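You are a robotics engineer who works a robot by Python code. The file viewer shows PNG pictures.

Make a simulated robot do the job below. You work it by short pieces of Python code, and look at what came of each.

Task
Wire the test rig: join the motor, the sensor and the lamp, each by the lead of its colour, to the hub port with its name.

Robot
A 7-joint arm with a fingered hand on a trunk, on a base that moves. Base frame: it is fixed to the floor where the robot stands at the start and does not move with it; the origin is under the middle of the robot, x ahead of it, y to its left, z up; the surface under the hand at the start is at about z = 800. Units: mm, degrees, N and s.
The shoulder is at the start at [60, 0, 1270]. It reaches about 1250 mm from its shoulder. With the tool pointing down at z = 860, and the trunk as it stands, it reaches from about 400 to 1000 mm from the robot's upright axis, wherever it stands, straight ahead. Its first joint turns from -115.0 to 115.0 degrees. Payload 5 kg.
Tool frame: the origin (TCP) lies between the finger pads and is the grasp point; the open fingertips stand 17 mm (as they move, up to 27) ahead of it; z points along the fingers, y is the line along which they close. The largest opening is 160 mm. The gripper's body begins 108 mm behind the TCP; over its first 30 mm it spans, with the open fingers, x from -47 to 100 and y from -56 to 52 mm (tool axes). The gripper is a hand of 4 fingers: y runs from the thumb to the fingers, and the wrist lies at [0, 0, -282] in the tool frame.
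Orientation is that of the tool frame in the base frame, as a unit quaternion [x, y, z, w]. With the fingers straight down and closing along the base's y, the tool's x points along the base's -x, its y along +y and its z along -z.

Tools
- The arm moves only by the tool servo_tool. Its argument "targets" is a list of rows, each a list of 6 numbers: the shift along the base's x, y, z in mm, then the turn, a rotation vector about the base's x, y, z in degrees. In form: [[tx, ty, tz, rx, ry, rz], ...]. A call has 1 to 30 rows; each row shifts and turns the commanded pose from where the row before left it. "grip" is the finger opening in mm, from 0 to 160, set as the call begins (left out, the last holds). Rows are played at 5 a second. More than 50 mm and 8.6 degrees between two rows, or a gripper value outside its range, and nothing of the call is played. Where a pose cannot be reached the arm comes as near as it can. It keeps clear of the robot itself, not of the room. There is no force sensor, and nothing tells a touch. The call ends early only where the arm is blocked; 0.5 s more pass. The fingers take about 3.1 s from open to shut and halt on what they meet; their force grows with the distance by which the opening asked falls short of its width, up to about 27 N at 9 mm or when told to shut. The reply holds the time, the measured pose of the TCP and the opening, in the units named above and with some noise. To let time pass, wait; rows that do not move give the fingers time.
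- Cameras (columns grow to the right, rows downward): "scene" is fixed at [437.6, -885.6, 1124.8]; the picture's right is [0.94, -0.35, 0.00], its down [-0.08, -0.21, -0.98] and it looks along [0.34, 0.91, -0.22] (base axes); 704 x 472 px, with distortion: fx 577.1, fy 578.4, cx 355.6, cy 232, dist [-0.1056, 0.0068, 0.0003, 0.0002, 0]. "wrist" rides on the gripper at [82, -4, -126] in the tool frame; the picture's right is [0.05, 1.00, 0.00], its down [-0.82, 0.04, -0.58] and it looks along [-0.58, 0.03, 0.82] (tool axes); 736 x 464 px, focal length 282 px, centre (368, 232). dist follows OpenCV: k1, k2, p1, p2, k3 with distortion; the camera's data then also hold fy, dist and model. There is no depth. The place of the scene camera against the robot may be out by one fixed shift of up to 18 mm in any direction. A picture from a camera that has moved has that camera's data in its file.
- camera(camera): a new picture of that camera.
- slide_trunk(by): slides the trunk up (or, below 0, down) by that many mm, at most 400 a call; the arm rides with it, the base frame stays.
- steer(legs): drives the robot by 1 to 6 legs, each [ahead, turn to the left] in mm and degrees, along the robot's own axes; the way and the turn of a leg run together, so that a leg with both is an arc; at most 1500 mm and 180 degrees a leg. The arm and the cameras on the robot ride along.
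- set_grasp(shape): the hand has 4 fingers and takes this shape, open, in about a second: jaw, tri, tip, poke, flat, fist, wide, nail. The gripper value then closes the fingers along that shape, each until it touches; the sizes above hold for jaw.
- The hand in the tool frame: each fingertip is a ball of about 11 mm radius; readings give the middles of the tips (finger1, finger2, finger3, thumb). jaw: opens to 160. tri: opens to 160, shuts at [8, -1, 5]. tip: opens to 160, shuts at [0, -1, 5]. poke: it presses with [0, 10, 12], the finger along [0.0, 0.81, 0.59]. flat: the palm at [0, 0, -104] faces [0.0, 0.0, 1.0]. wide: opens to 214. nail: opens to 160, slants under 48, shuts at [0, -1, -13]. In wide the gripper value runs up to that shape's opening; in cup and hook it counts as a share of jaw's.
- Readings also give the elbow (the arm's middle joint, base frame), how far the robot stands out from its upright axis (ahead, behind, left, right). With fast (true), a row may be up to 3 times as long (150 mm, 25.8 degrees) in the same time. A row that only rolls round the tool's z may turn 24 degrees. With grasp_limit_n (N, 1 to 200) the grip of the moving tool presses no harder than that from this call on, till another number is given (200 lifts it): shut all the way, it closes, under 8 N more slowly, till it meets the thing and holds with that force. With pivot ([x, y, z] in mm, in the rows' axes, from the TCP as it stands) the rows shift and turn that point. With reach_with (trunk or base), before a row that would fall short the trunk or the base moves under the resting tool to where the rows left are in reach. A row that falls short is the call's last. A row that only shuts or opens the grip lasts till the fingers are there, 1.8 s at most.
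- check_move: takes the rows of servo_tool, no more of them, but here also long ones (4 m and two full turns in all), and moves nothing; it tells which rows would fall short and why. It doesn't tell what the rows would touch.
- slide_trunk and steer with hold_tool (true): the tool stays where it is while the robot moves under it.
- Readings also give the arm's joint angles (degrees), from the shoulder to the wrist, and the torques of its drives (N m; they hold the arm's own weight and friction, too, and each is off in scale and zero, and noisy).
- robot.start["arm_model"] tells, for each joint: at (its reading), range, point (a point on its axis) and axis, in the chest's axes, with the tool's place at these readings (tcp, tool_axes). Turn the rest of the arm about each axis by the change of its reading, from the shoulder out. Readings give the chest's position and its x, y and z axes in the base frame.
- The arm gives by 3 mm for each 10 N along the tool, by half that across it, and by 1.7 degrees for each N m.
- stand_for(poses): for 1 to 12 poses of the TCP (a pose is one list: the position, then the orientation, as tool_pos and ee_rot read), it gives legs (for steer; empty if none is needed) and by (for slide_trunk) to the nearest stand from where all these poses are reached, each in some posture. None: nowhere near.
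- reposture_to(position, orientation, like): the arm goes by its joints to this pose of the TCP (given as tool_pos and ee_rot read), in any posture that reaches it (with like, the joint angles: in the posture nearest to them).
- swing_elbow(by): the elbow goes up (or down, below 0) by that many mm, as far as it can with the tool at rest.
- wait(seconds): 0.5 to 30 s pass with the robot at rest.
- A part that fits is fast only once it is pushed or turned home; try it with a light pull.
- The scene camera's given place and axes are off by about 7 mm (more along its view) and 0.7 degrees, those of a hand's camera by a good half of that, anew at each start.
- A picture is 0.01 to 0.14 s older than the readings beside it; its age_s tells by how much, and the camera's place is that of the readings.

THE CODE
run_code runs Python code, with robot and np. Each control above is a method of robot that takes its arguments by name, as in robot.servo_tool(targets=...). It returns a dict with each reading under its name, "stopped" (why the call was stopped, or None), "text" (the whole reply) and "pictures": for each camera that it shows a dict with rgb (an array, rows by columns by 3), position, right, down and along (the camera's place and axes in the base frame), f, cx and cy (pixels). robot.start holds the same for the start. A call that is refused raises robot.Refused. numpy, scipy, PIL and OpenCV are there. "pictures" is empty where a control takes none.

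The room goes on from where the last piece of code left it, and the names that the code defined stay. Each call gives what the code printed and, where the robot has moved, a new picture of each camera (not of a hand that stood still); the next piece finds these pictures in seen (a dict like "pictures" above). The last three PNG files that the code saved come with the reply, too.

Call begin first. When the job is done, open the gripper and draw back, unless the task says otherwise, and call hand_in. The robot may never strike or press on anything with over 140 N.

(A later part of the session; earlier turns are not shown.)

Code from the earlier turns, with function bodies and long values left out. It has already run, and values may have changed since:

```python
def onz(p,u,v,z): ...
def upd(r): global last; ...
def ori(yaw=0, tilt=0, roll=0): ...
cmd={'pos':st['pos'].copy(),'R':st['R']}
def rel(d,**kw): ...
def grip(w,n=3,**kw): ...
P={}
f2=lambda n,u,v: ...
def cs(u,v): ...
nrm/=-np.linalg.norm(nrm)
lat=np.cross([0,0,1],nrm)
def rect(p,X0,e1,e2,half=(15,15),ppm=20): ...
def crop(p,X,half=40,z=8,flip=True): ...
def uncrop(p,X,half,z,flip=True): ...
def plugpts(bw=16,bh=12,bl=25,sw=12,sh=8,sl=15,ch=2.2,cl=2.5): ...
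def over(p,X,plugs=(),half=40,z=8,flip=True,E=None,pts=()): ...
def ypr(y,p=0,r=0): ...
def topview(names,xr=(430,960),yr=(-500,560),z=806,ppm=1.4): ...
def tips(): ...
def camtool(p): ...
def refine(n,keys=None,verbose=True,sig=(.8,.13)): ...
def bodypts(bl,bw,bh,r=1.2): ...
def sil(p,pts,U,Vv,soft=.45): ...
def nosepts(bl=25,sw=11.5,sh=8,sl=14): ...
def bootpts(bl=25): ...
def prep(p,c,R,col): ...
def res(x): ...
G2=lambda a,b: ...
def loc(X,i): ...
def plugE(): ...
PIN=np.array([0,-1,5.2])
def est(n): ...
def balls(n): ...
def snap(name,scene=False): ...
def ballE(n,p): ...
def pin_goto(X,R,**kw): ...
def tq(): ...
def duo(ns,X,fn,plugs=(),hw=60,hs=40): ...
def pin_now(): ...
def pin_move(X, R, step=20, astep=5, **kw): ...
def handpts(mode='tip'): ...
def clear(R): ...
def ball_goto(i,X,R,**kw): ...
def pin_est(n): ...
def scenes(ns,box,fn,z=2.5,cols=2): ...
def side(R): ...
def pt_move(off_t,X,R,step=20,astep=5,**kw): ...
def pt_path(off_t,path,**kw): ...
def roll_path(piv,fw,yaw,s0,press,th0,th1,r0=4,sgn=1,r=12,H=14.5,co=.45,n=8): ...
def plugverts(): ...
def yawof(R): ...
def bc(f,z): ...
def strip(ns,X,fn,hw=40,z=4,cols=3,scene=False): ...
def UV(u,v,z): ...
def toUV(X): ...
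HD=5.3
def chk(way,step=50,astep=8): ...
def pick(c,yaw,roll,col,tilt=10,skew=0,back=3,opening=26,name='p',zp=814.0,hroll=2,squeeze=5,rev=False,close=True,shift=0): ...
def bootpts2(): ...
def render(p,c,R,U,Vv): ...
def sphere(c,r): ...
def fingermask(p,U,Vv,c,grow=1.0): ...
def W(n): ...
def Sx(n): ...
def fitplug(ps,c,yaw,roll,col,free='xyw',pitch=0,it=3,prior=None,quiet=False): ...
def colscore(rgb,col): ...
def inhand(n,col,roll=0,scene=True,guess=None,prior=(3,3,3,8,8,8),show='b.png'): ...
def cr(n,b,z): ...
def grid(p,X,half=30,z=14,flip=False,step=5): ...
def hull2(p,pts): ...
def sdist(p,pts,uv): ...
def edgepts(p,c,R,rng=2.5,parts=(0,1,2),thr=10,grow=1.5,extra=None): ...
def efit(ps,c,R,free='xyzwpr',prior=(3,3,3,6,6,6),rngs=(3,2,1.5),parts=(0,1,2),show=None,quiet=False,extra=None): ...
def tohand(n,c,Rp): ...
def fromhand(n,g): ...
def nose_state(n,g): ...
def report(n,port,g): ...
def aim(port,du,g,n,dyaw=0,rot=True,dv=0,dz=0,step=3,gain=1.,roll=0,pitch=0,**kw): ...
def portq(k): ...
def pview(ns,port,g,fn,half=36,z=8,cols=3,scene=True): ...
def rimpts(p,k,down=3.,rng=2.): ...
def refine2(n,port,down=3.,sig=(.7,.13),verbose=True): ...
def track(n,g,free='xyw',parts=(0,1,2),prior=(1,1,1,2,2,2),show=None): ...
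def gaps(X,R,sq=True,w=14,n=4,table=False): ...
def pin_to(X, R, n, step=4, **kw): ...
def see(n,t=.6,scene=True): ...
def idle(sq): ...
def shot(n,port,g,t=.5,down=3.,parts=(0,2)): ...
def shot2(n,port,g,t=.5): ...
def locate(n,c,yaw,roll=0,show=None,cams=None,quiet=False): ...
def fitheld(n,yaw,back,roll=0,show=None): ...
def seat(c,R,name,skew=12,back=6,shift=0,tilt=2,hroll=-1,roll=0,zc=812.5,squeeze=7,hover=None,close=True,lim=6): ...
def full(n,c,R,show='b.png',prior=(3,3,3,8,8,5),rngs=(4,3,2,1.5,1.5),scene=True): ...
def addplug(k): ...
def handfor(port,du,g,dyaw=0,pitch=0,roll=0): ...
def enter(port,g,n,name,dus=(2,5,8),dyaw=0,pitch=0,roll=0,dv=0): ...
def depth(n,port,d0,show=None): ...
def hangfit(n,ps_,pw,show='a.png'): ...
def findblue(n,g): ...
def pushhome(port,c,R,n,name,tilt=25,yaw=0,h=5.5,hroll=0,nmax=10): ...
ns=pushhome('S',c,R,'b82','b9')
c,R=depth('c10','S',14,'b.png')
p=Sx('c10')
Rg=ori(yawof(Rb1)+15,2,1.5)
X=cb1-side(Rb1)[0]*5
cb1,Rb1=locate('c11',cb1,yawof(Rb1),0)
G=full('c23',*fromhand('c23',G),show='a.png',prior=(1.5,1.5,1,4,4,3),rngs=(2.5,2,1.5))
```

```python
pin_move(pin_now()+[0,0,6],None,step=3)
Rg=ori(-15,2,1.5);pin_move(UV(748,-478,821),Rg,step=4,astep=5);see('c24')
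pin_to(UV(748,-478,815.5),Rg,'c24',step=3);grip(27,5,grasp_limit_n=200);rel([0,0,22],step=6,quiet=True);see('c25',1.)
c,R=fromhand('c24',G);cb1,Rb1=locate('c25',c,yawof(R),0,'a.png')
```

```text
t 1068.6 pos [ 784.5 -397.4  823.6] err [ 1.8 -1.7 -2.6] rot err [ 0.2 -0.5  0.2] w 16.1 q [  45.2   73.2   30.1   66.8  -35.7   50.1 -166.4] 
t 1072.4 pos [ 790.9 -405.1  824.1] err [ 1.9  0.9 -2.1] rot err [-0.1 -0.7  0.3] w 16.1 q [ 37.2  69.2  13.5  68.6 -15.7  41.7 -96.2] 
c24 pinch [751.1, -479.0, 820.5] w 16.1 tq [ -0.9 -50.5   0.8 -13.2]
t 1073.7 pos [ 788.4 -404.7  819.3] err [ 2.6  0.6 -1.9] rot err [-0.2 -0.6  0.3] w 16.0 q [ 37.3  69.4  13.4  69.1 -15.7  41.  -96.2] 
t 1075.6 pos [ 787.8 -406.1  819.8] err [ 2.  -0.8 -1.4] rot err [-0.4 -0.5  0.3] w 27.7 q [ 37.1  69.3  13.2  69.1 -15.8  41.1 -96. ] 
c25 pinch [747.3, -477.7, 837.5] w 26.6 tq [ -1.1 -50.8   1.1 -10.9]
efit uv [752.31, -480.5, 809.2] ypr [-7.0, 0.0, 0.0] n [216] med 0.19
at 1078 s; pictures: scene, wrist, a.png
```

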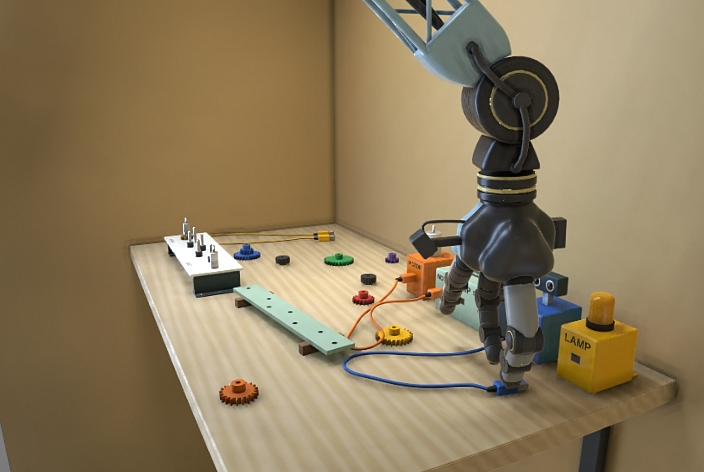

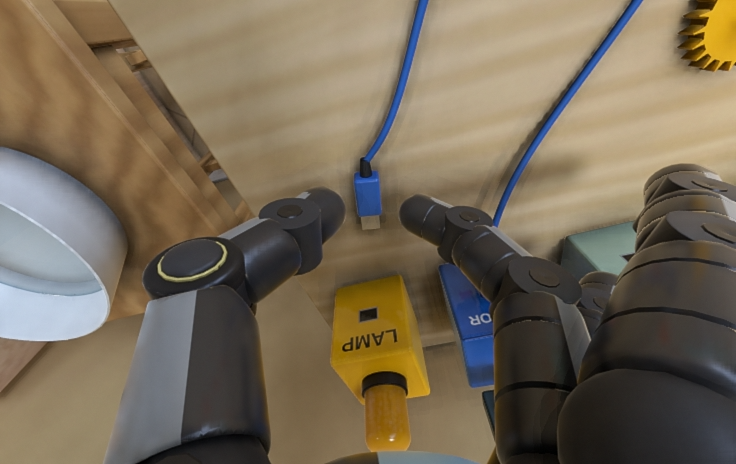

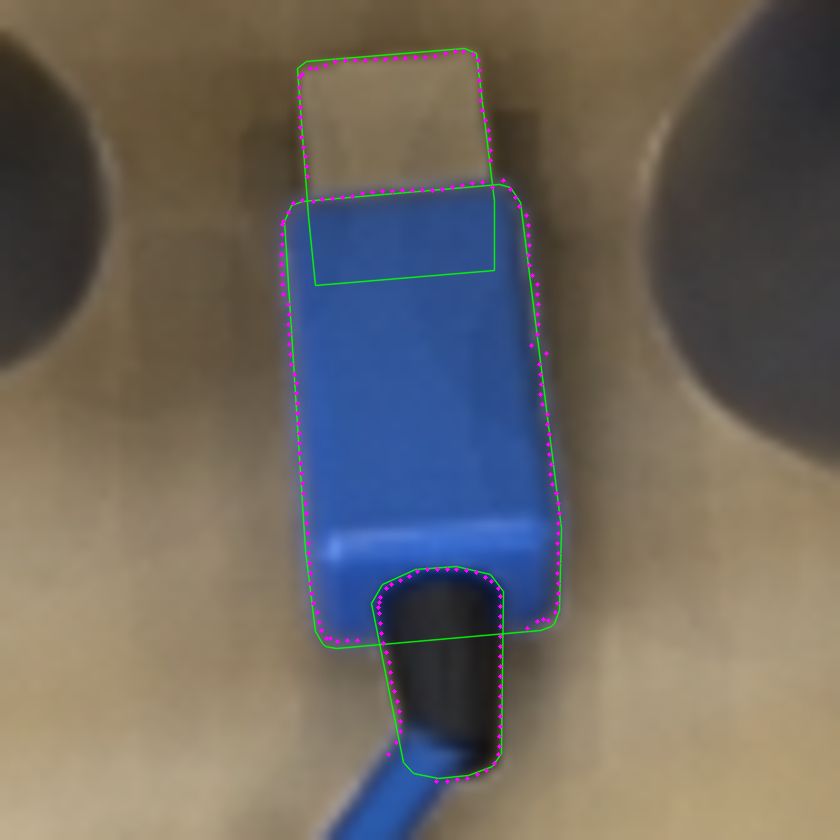

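```python
G=seat(cb1,Rb1,'c3',skew=16,back=5.5,shift=0,hroll=3,tilt=1,zc=812.7,hover='c25')
G=full('c33',*fromhand('c33',G),show='a.png',prior=(1.5,1.5,1,4,4,3),rngs=(2.5,2,1.5))
```

```text
gaps [(28.0, 'iFd', 'bootS'), (32.7, 'iFd', 'plugS'), (34.1, 'iR', 'ygear')]
t 1079.3 pos [ 788.9 -408.1  824.2] err [ 3.6 -1.  -2.5] rot err [-0.4 -0.5  0.2] w 26.6 q [  40.5   71.2   19.5   65.9  -21.5   46.7 -117.9] 
c31 pinch [748.1, -479.9, 820.6] w 26.6 tq [ -1.2 -51.2   2.2 -12.3]
efit uv [752.47, -480.44, 809.2] ypr [-6.9, 0.0, 0.0] n [238] med 0.14
t 1080.9 pos [ 787.  -408.3  819.2] err [ 2.8 -1.8  0.4] rot err [-0.7 -0.6  0. ] w 29.3 q [  40.3   71.4   19.1   66.1  -21.8   46.  -117.4] 
c32 pinch [747.6, -479.8, 816.2] w 27.6 tq [ -3.  -44.9   1.9  -8.4]
efit uv [752.59, -480.35, 809.2] ypr [-7.0, 0.0, 0.0] n [238] med 0.16
pinch in plug [-4.9 -0.5  7. ]
t 1083.8 pos [ 786.7 -408.6  819.1] err [ 2.5 -2.1  0.3] rot err [-0.6 -0.7  0. ] w 13.5 q [  40.3   71.4   19.1   66.   -21.7   46.1 -117.4] 
c33 pinch [747.3, -480.0, 815.7] w 13.5 tq [ -3.9 -45.4   2.2  -7.8]
[[29.5, 95.0, 4.2], [0.0, 14.6, 6.6], [-29.7, 95.7, 3.8], [0.2, -20.1, 4.0]]
efit uv [752.78, -481.37, 809.2] ypr [0.5, 0.0, 0.0] n [167] med 0.13
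pinch in plug [-5.6  0.9  6.5] skew 8.4 balls z [814.9 816.2]
efit uv [752.59, -481.45, 809.55] ypr [0.5, 0.7, -2.2] n [168, 28] med 0.12
pinch in plug [-5.5  0.8  6.1] skew 8.4 balls [[-7.7, 16.3, 5.9], [-2.9, -18.2, 5.9]]
at 1085 s; pictures: scene, wrist, b.png, a.png
```

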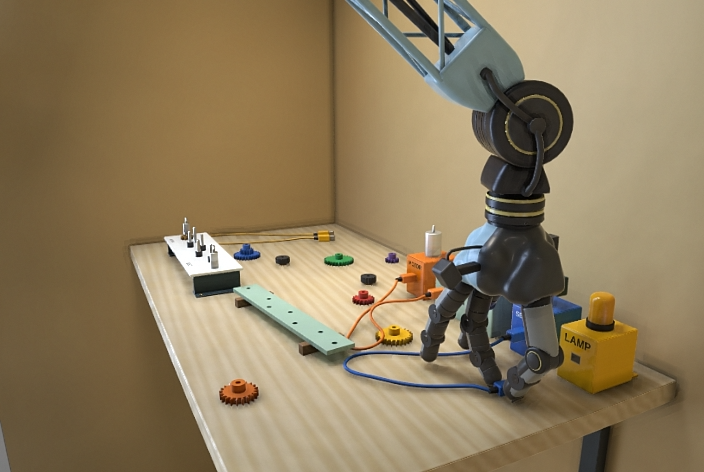

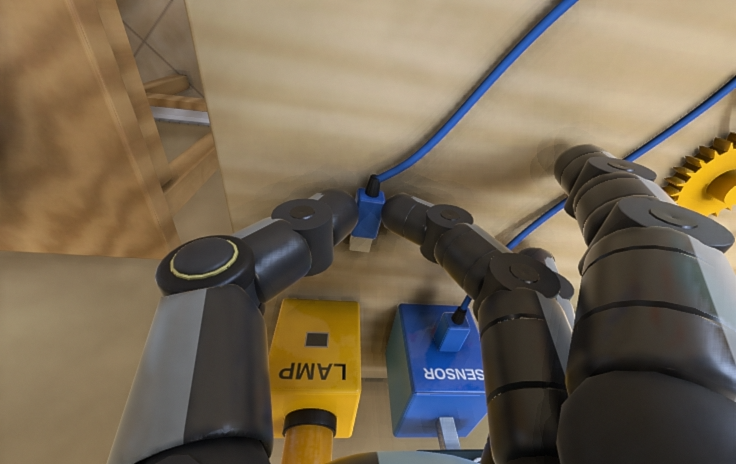

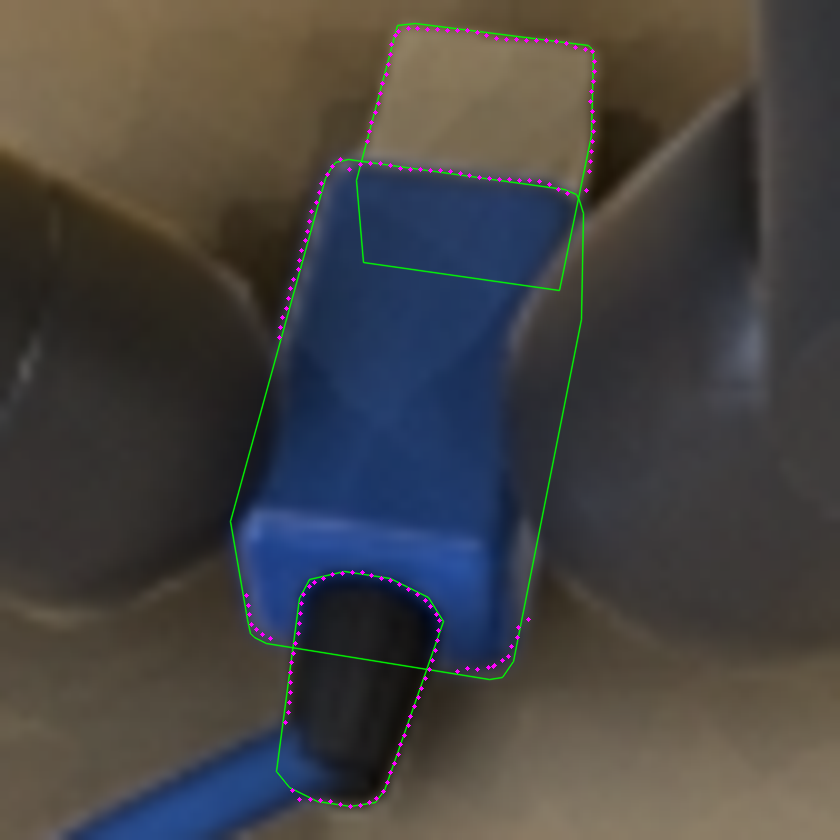

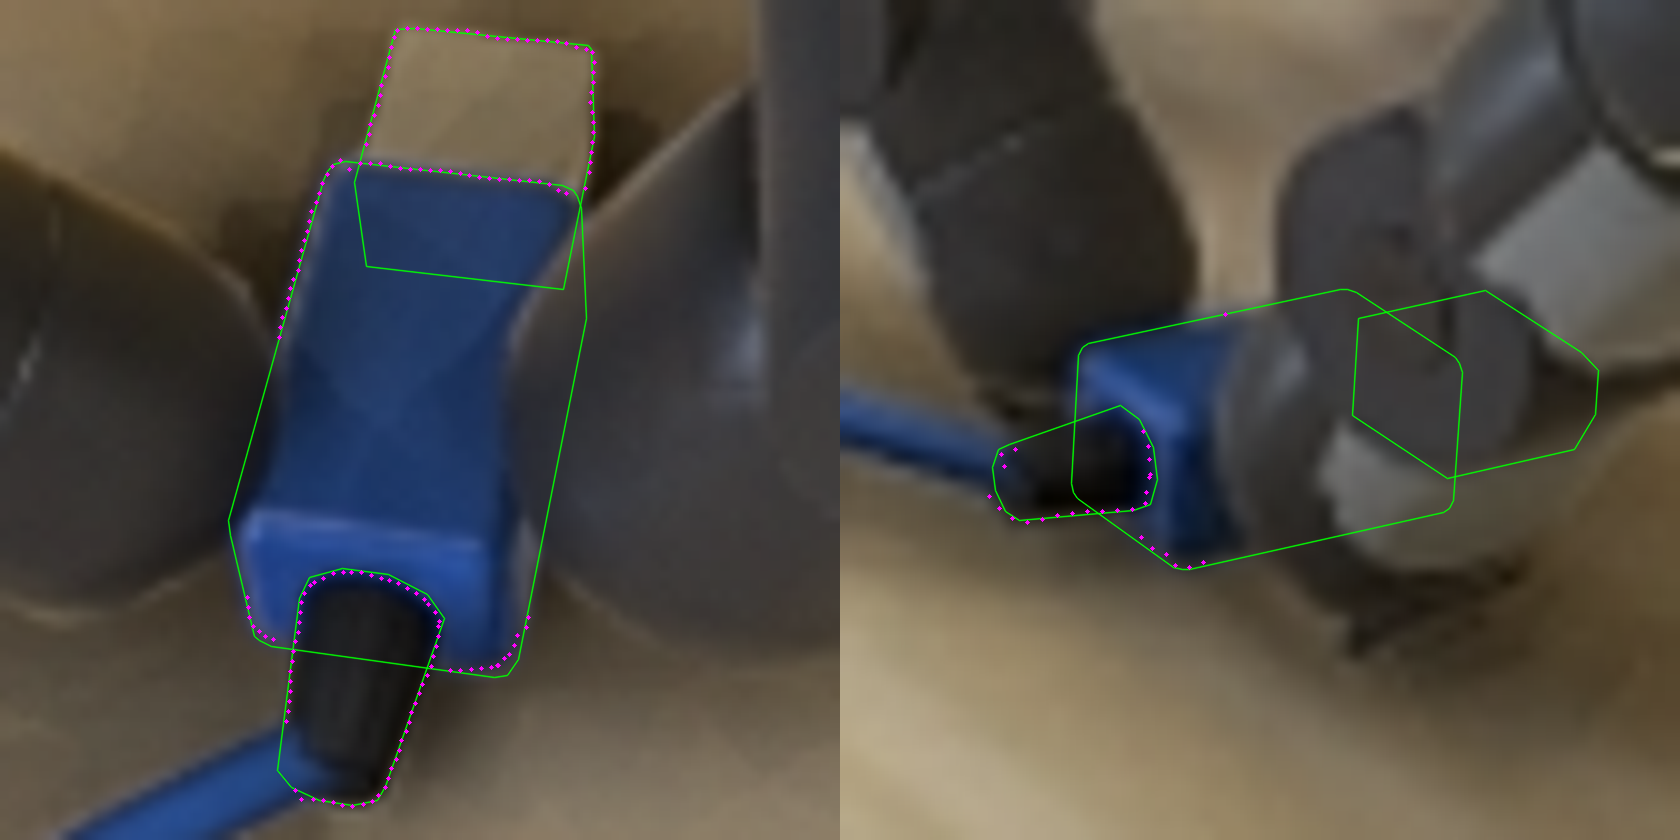

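```python
grip(7,2,grasp_limit_n=9);pin_move(pin_now()+[0,0,14],None,step=4)
pin_move(UV(735,-465,920),None,step=12)
pin_move(UV(700,-440,1060),ori(-28,1,3),step=14);see('c34',.5)
G34=full('c34',*fromhand('c34',G),prior=(1.5,1.5,1.5,4,4,3),rngs=(3,2,1.5))
print(np.round(G34[0],2),np.round((G[1].inv()*G34[1]).as_euler('ZYX',degrees=True),1),G[0])
for dy in(3,5):
  for ro in(0,2): print(dy,ro,gaps(*handfor('hS',7,G34,dy,-2,ro),True,w=10,n=4))
```

```text
t 1085.6 pos [ 786.7 -408.6  819.3] err [ 2.5 -2.1  0.5] rot err [-0.6 -0.7  0. ] w 12.6 q [  40.3   71.4   19.1   66.   -21.7   46.1 -117.4] 
t 1086.8 pos [ 787.2 -407.3  829.6] err [ 3.  -0.8 -3.2] rot err [-0.4 -0.5  0.1] w 11.4 q [  40.6   70.5   19.5   66.6  -21.4   46.7 -117.6] 
t 1088.9 pos [ 777.2 -395.8  922.3] err [ 2.6 -1.4 -2.9] rot err [-0.4 -0.5  0.1] w 10.9 q [  41.7   61.6   20.9   73.   -20.3   49.5 -116.7] 
t 1091.6 pos [ 740.2 -374.9 1061.4] err [ 2.3 -2.1 -3.8] rot err [-0.4 -0.   0. ] w 10.9 q [ 39.1  45.5  14.5  83.7  -9.7  50.8 -84.9] 
c34 pinch [703.4, -441.2, 1056.6] w 10.9 tq [ -3.  -45.   -0.2 -14.3]
efit uv [707.07, -445.05, 1050.16] ypr [-34.9, 0.9, 0.5] n [161, 65] med 0.16
pinch in plug [-5.4  0.6  6.4] skew 7.0 balls [[-7.3, 16.2, 5.6], [-3.1, -17.6, 6.5]]
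[-5.  -2.5 11.7] [ 1.4 -0.   2.2] [-5.  -3.1 11.4]
3 0 [(-2.9, 'iF', 'plughM'), (2.5, 'iFd', 'hub'), (2.8, 'iF', 'hub'), (5.6, 'iFm', 'hub')]
3 2 [(0.3, 'iF', 'plughM'), (2.8, 'iF', 'hub'), (4.4, 'iFd', 'hub'), (5.7, 'iFm', 'hub')]
5 0 [(-3.1, 'iF', 'plughM'), (3.6, 'iF', 'boothM'), (5.4, 'iFd', 'hub'), (6.2, 'iF', 'hub')]
5 2 [(0.2, 'iF', 'plughM'), (5.9, 'iF', 'boothM'), (6.3, 'iF', 'hub'), (7.0, 'iFd', 'hub')]
at 1093 s; pictures: scene, wrist, b.png
```

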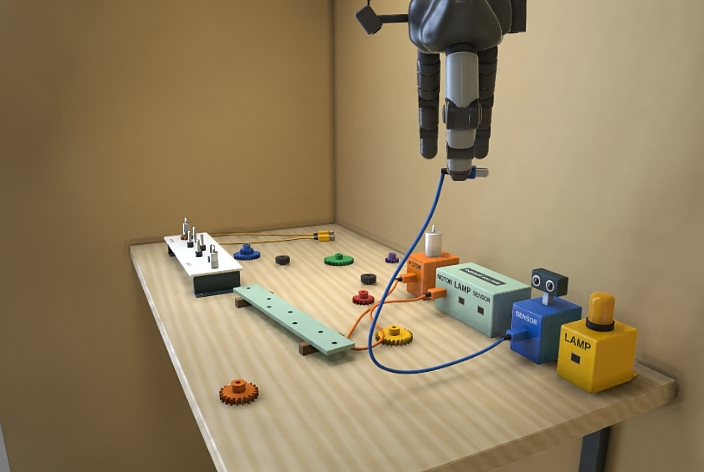

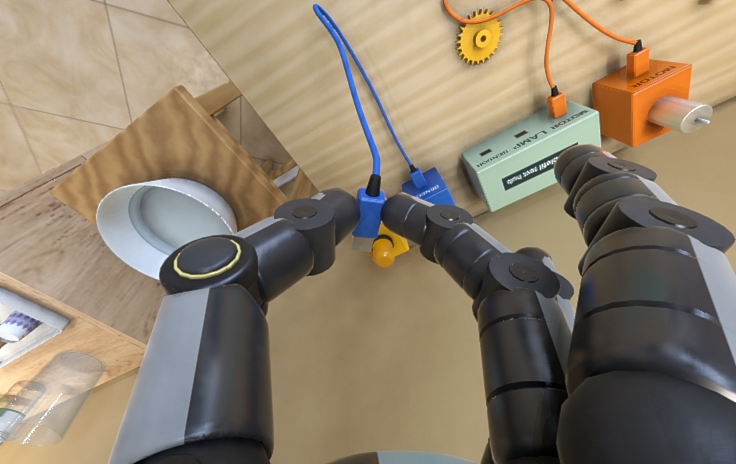

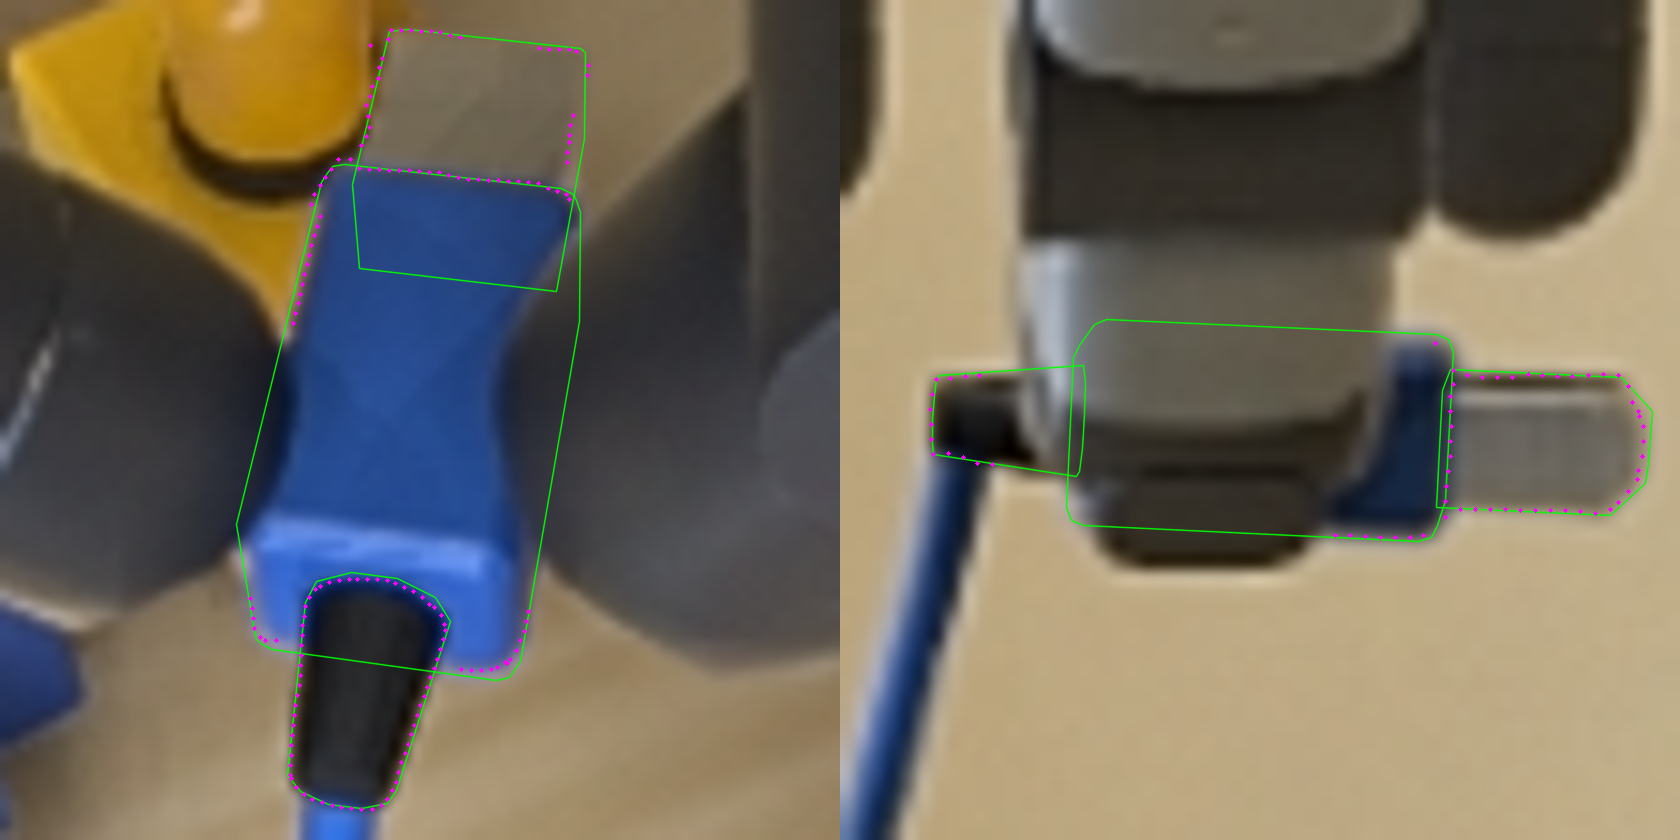

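```python
G=G34;kw=dict(dyaw=4,pitch=-2,roll=2.5)
X,Rh=handfor('hS',-32,G,**kw)
pin_move(UV(760,-385,1000),Rh,step=14,astep=6)
pin_move(UV(772,-375,900),Rh,step=12);see('c35',.5)
pin_move(X+[0,0,16],Rh,step=10);see('c36',.5);report('c36','hS',G)
aim('hS',-14,G,'c36',step=5,**kw);shot('c37','hS',G)
aim('hS',-5,G,'c37',gain=.8,**kw);shot('c38','hS',G)
pview(['c37','c38'],'hS',G,'a.png',z=10,scene=False)
scenes(['c35','c38'],(300,270,620,440),'b.png',z=2.8,cols=2)
print([np.round(toUV(b),1).tolist() for b in balls('c38')])
```

```text
t 1094.9 pos [ 795.1 -311.5 1001.4] err [ 3.4  1.2 -3.8] rot err [ 0.1 -0.6 -0.2] w 10.9 q [  40.9   54.1   26.    79.5  -18.8   50.  -119.2] 
t 1097.2 pos [ 804.9 -302.7  903.3] err [ 2.1 -1.  -1.9] rot err [ 0.1 -0.5  0.3] w 10.9 q [  38.6   61.9   23.9   77.3  -20.8   44.3 -118.4] 
c35 pinch [775.3, -376.6, 898.7] w 10.9 tq [ -1.8 -48.7   3.8 -10. ]
t 1099.2 pos [ 797.7 -260.6  860.5] err [ 2.6 -0.9 -3. ] rot err [-0.  -0.5  0.4] w 10.9 q [  35.8   63.2   22.5   81.1  -21.7   38.8 -114.9] 
c36 pinch [770.9, -333.8, 857.2] w 10.9 tq [ -1.6 -47.1   3.8 -11. ]
c36 nose-port [-29.33, -1.08, 15.12] ypr [4.3, -2.4, 2.4]
t 1101.0 pos [ 813.2 -258.2  845.3] err [ 2.9 -1.1 -3.3] rot err [ 0.1 -0.8 -0. ] w 10.9 q [  34.7   65.5   22.2   77.8  -21.7   39.6 -114.5] 
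c37 nose-port [-14.25, -0.07, 0.55] ypr [3.9, -2.5, 2.5]
     slip [-0.24, -0.43] -1.4 tq [ -2.9 -49.1   3.5 -10. ] w 10.9
t 1102.7 pos [ 821.9 -256.6  845.7] err [ 2.3 -0.4 -2.8] rot err [-0.1 -0.6 -0. ] w 10.9 q [  33.8   66.5   22.1   75.4  -21.6   41.5 -114.3] 
c38 nose-port [-3.54, 0.11, -1.35] ypr [3.7, -1.7, 2.4]
     slip [-0.27, -0.3] -0.9 tq [ -2.2 -50.    2.8 -11.3] w 10.9
[[749.6, -243.8, 847.2], [793.8, -316.9, 840.9], [807.3, -233.1, 851.6], [800.2, -350.3, 840.5]]
at 1103 s; pictures: scene, wrist, a.png, b.png
```

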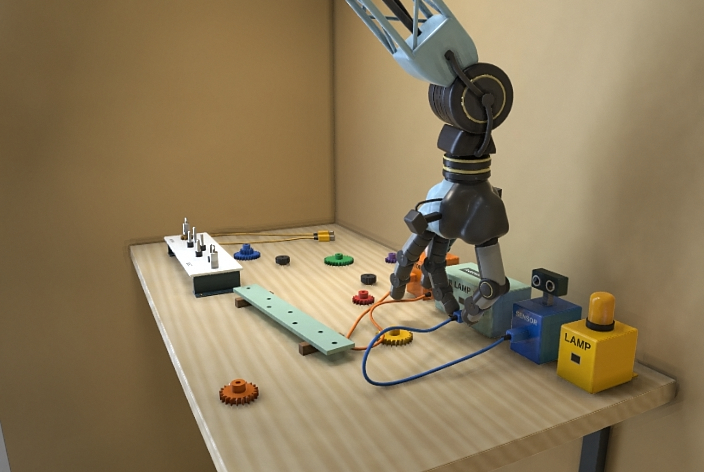

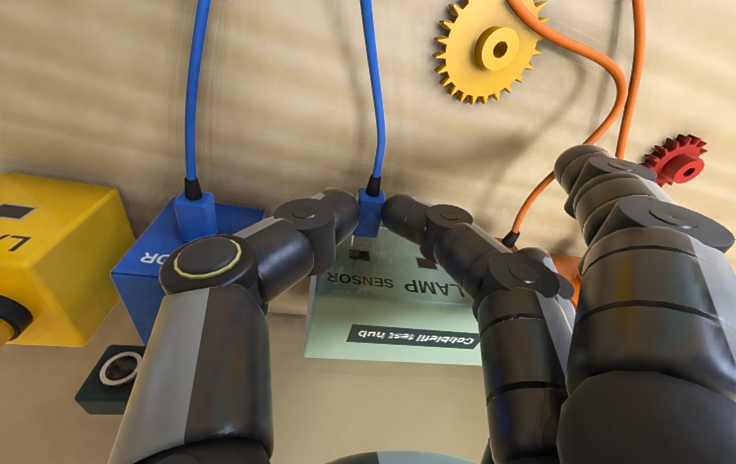

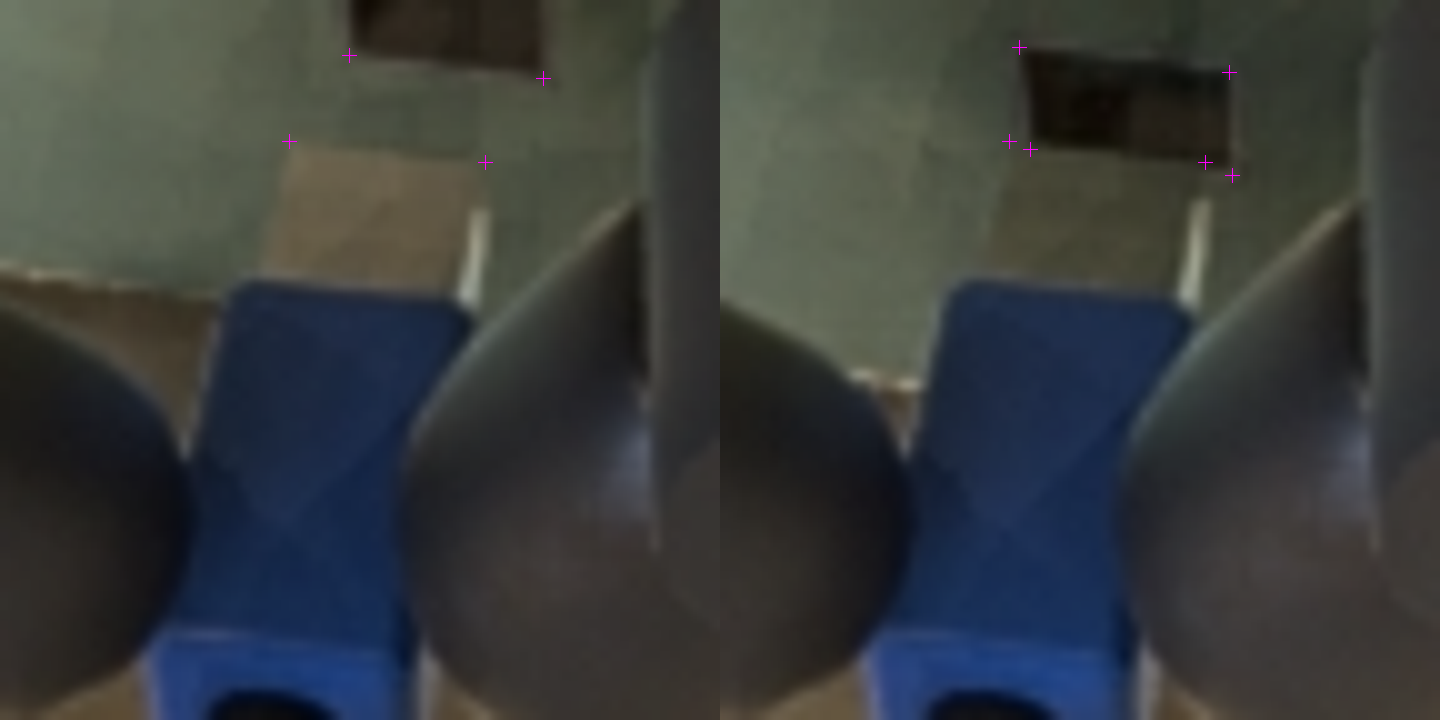

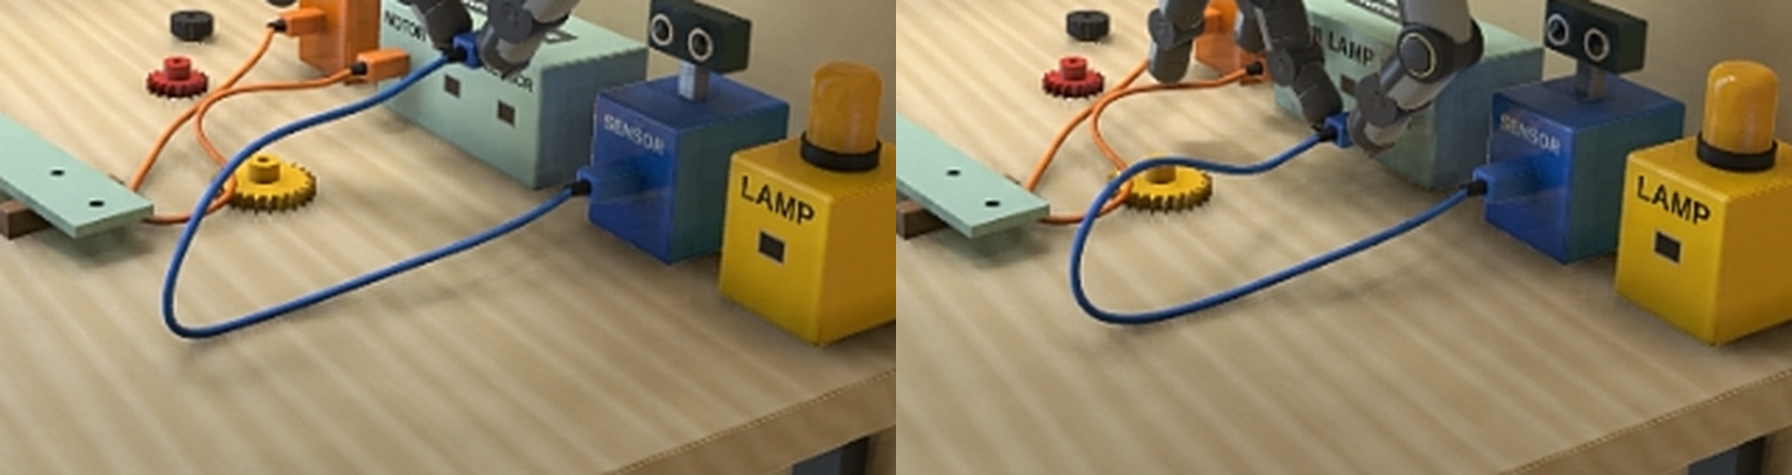

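```python
ns=enter('hS',G,'c38','c4',dus=(2,4.5,7),dv=.15,**kw)
print(ns)
pview(ns,'hS',G,'a.png',z=8)
```

```text
t 1103.8 pos [ 823.5 -257.1  846.5] err [ 2.2 -0.9 -2.8] rot err [-0.2 -0.3  0.2] w 10.9 q [  33.7   66.6   22.3   75.1  -21.7   41.8 -114.7] 
c4c0 nose-port [-2.38, 0.58, -0.48] ypr [4.3, -1.7, 2.5]
     slip [-0.27, -0.32] -1.0 tq [ -2.8 -50.3   2.7 -11.8] w 10.9
t 1104.7 pos [ 823.8 -256.7  845.9] err [ 1.9 -0.2 -3.8] rot err [ 0.3 -0.6  0.3] w 10.9 q [  34.1   66.8   22.6   74.8  -21.5   41.9 -115.1] 
c4c1 nose-port [-1.39, 0.46, -0.54] ypr [4.3, -2.0, 2.9]
     slip [-0.27, -0.3] -0.9 tq [ -4.  -49.8   4.  -11.8] w 10.9
t 1105.9 pos [ 826.9 -256.5  847.2] err [ 1.6 -0.1 -2.9] rot err [ 0.3 -0.6  0.3] w 10.9 q [  34.    66.9   22.7   74.5  -21.5   42.1 -115.1] 
c4i0 nose-port [-0.52, 0.98, 1.46] ypr [4.3, -2.0, 2.8]
     slip [-0.23, -0.31] -1.0 tq [ -2.9 -49.2   4.1 -11. ] w 10.9
STOP
['c4c1', 'c4i0']
at 1106 s; pictures: scene, wrist, a.png
```

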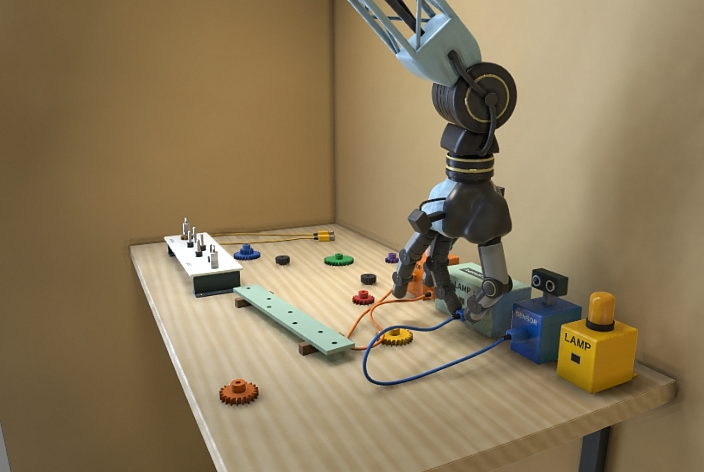

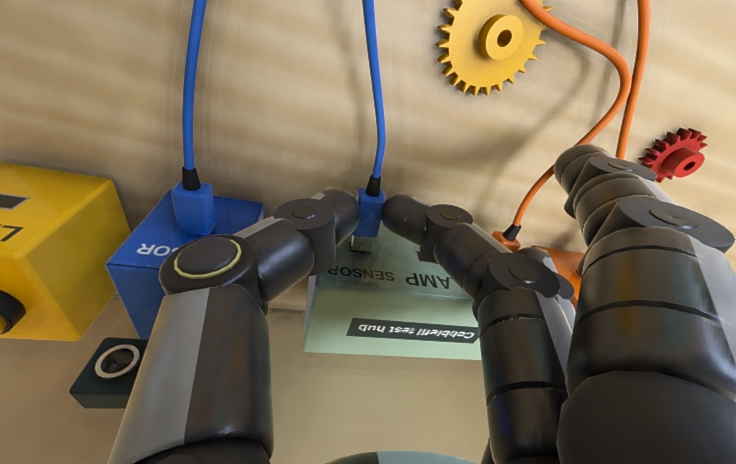

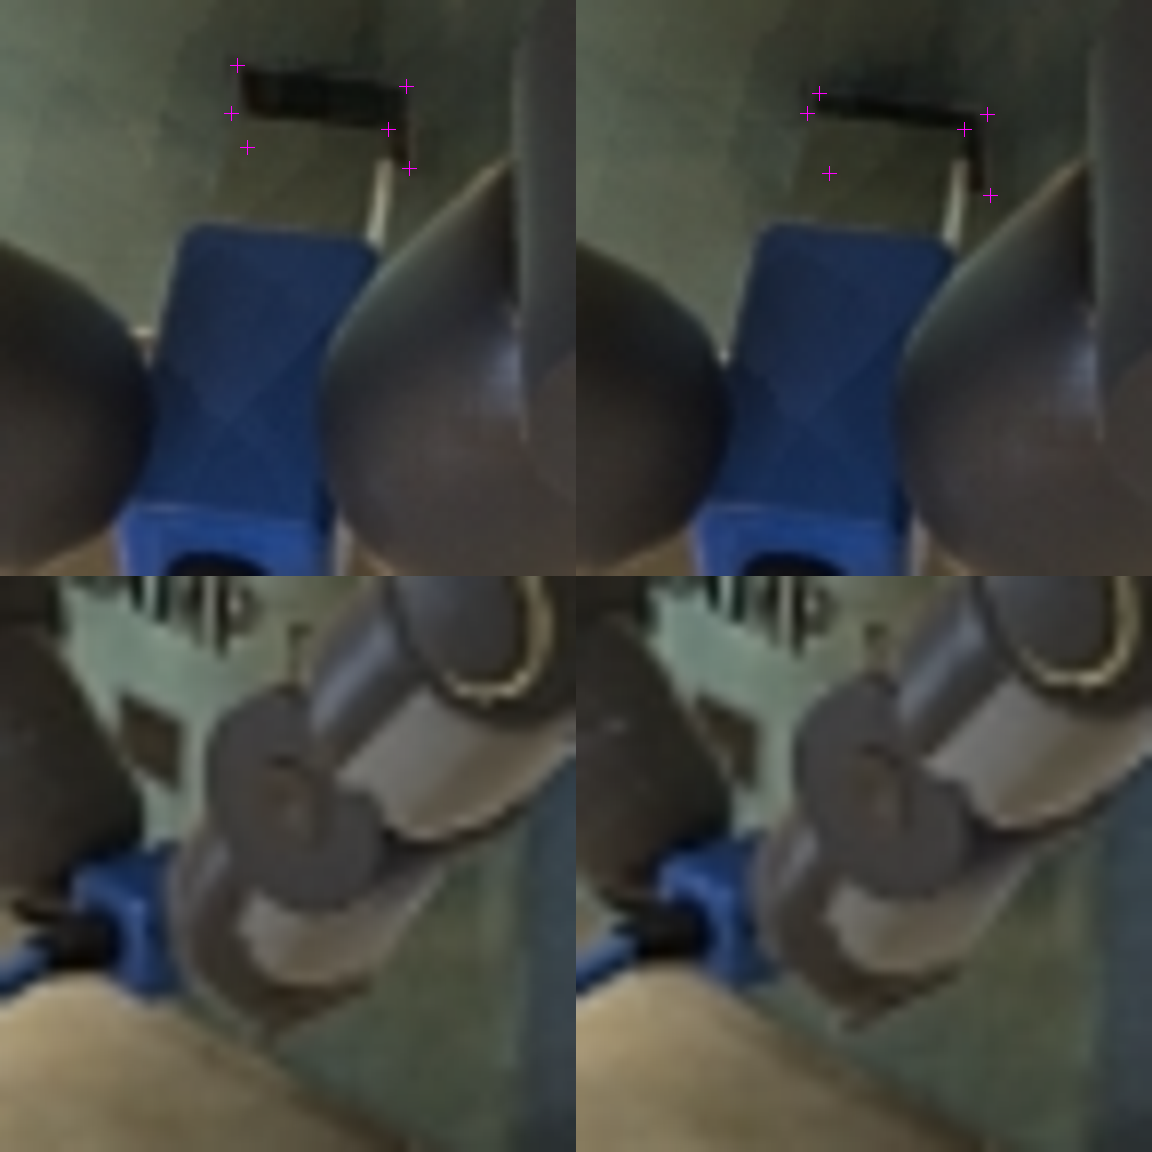

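```python
shot('c4j0','hS',G,down=0)
print(toUV(cmd['pos']), toUV(np.array(last['tool_pos'])))
pview(['c4c1','c4i0','c4j0'],'hS',G,'a.png',z=10,scene=False)
```

```text
c4j0 nose-port [-0.63, 0.99, 1.56] ypr [4.3, -2.0, 2.8]
     slip [-0.21, -0.31] -0.9 tq [ -2.7 -49.8   2.9 -10.7] w 10.9
[ 798.1 -331.5  850.1] [ 799.5 -331.7  847.1]
at 1107 s; pictures: scene, wrist
```

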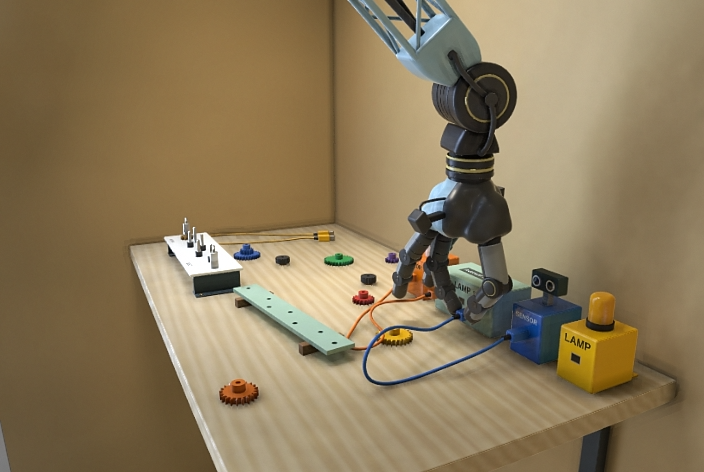

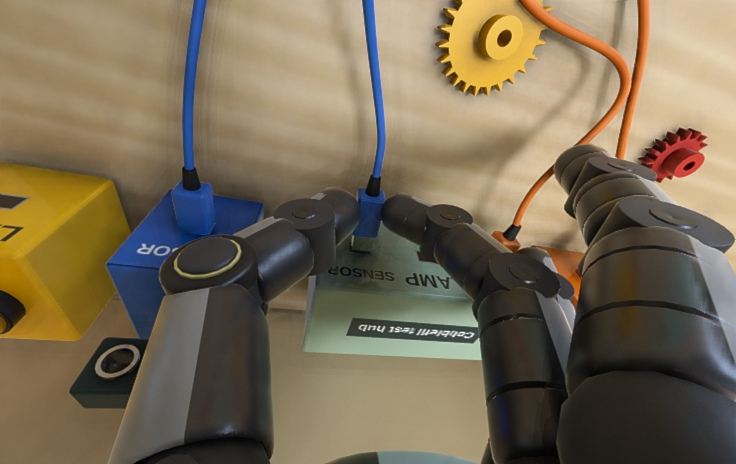

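```python
ns=['c4j0']
rel(nrm*1.6-lat*.5+np.array([0,0,-.7]),step=1.2,quiet=True);e,s,a=shot('c4j1','hS',G,down=0);ns.append('c4j1');print(toUV(np.array(last['tool_pos'])))
if s<1.2:
    rel(nrm*2.2,step=1.2,quiet=True);e,s,a=shot('c4j2','hS',G,down=0);ns.append('c4j2');print(toUV(np.array(last['tool_pos'])))
pview(ns,'hS',G,'b.png',z=8,scene=True)
```

```text
c4j1 nose-port [1.91, 0.77, 0.43] ypr [4.2, -2.0, 2.9]
     slip [-0.2, -0.3] -0.9 tq [ -1.6 -49.9   3.8 -11.1] w 10.9
[ 801.8 -331.8  846.6]
c4j2 nose-port [3.75, -0.01, 0.6] ypr [4.3, -2.0, 2.8]
     slip [-0.64, -0.27] -0.9 tq [ -2.8 -49.7   4.2 -13.8] w 10.8
[ 802.6 -332.8  846.8]
at 1109 s; pictures: scene, wrist, b.png
```

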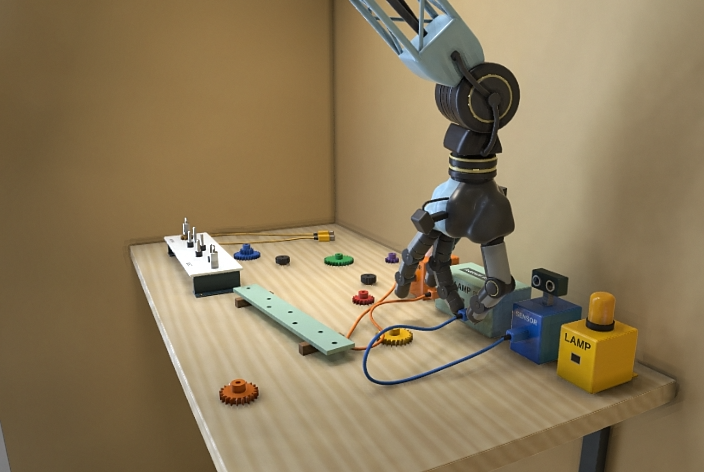

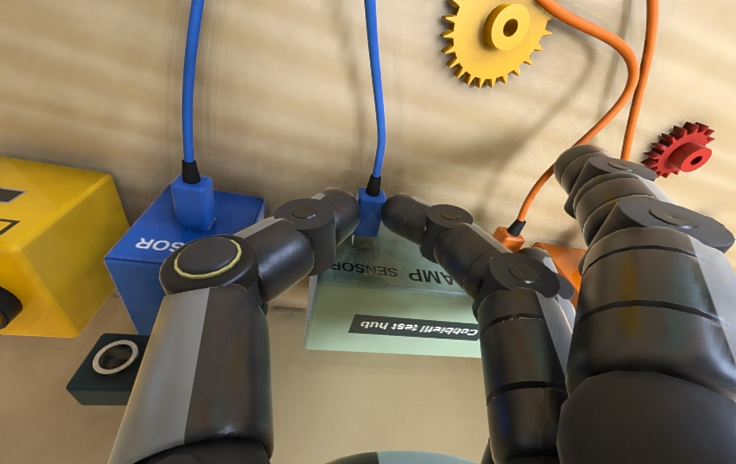

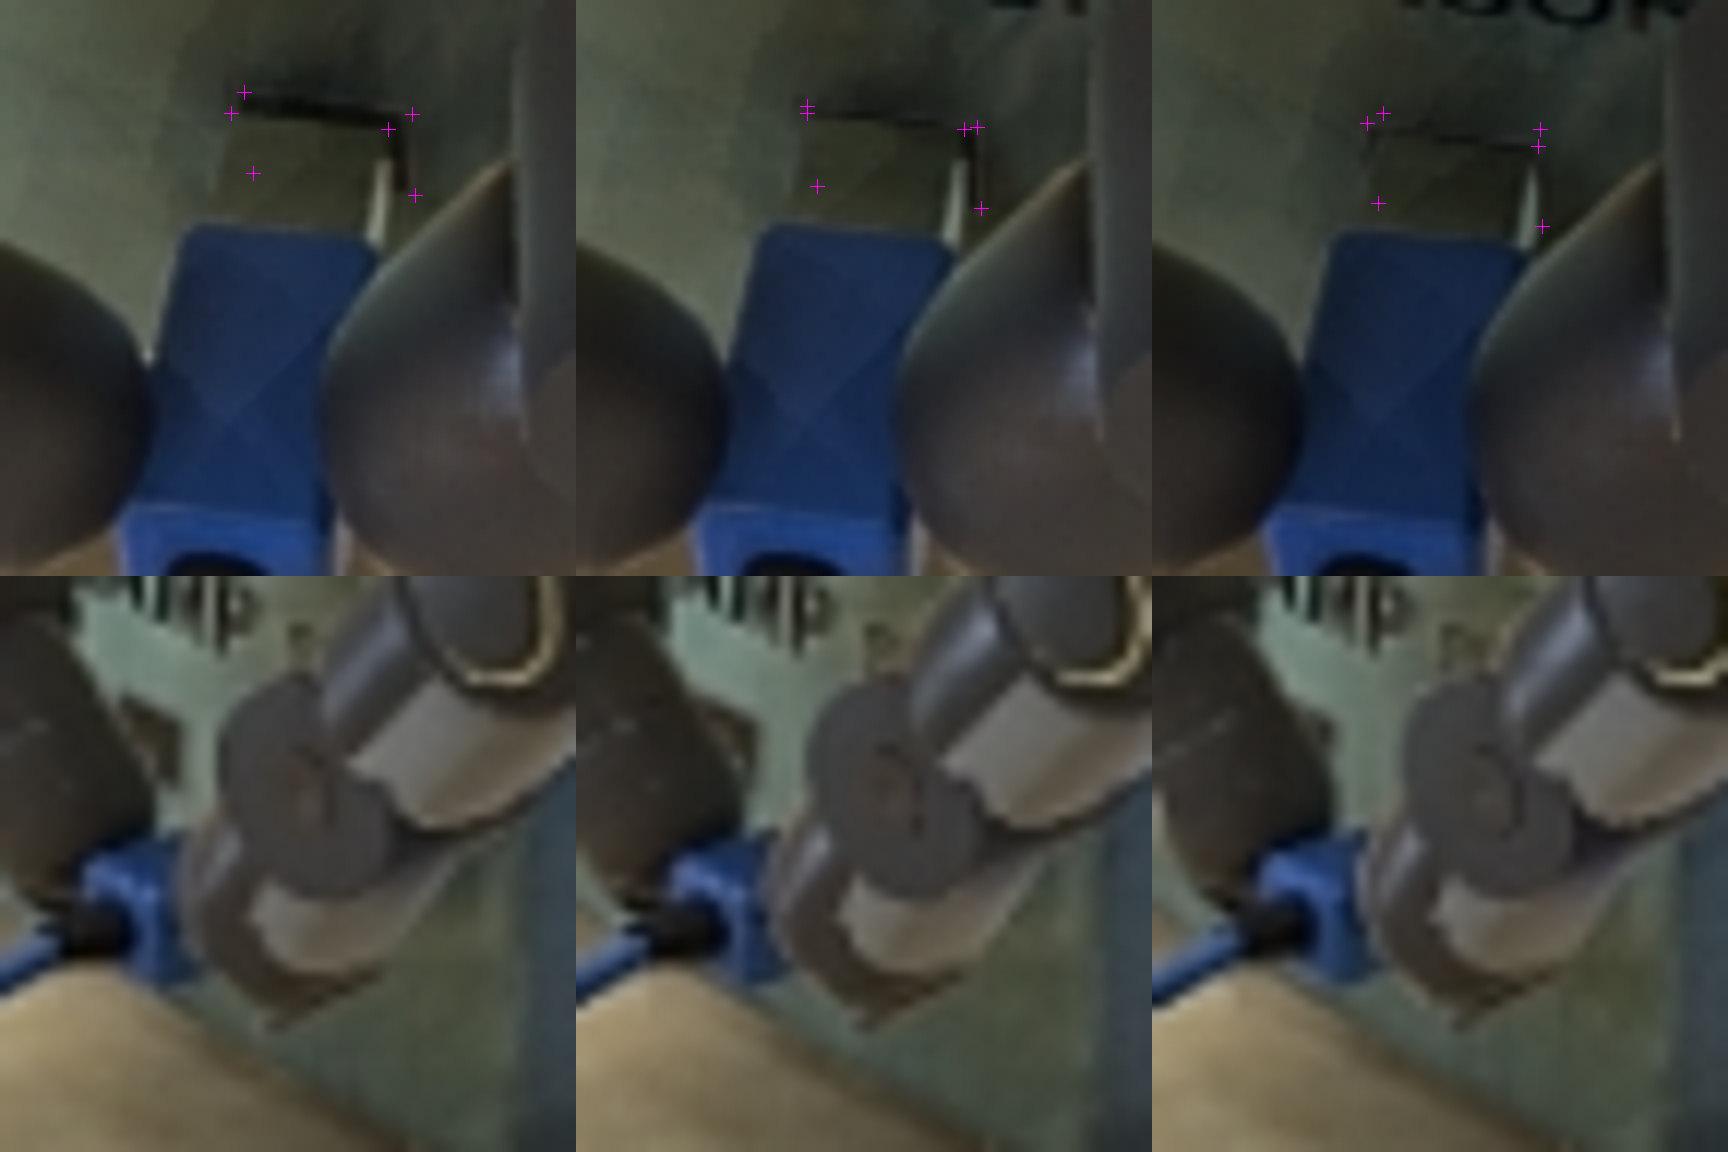

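```python
ns=['c4j2']
for i in range(2):
    rel(nrm*2.3+np.array([0,0,-.15]),step=1.2,quiet=True);n='c4k%d'%i;e,s,a=shot(n,'hS',G,down=0);ns.append(n);print(toUV(np.array(last['tool_pos'])))
    if s>1.5 or tq()[3]<-19: print('stop');break
pview(ns,'hS',G,'a.png',z=8,scene=True)
```

```text
c4k0 nose-port [5.54, -0.43, -0.63] ypr [4.3, -1.9, 2.8]
     slip [-0.68, -0.08] 0.1 tq [ -3.4 -51.    5.1 -13.7] w 11.2
[ 804.4 -332.7  845.8]
c4k1 nose-port [8.08, -1.16, -0.27] ypr [4.3, -1.9, 2.8]
     slip [-0.9, 0.1] 1.6 tq [ -3.4 -50.9   4.8 -13.1] w 11.1
[ 808.1 -333.5  845.2]
at 1111 s; pictures: scene, wrist, a.png
```

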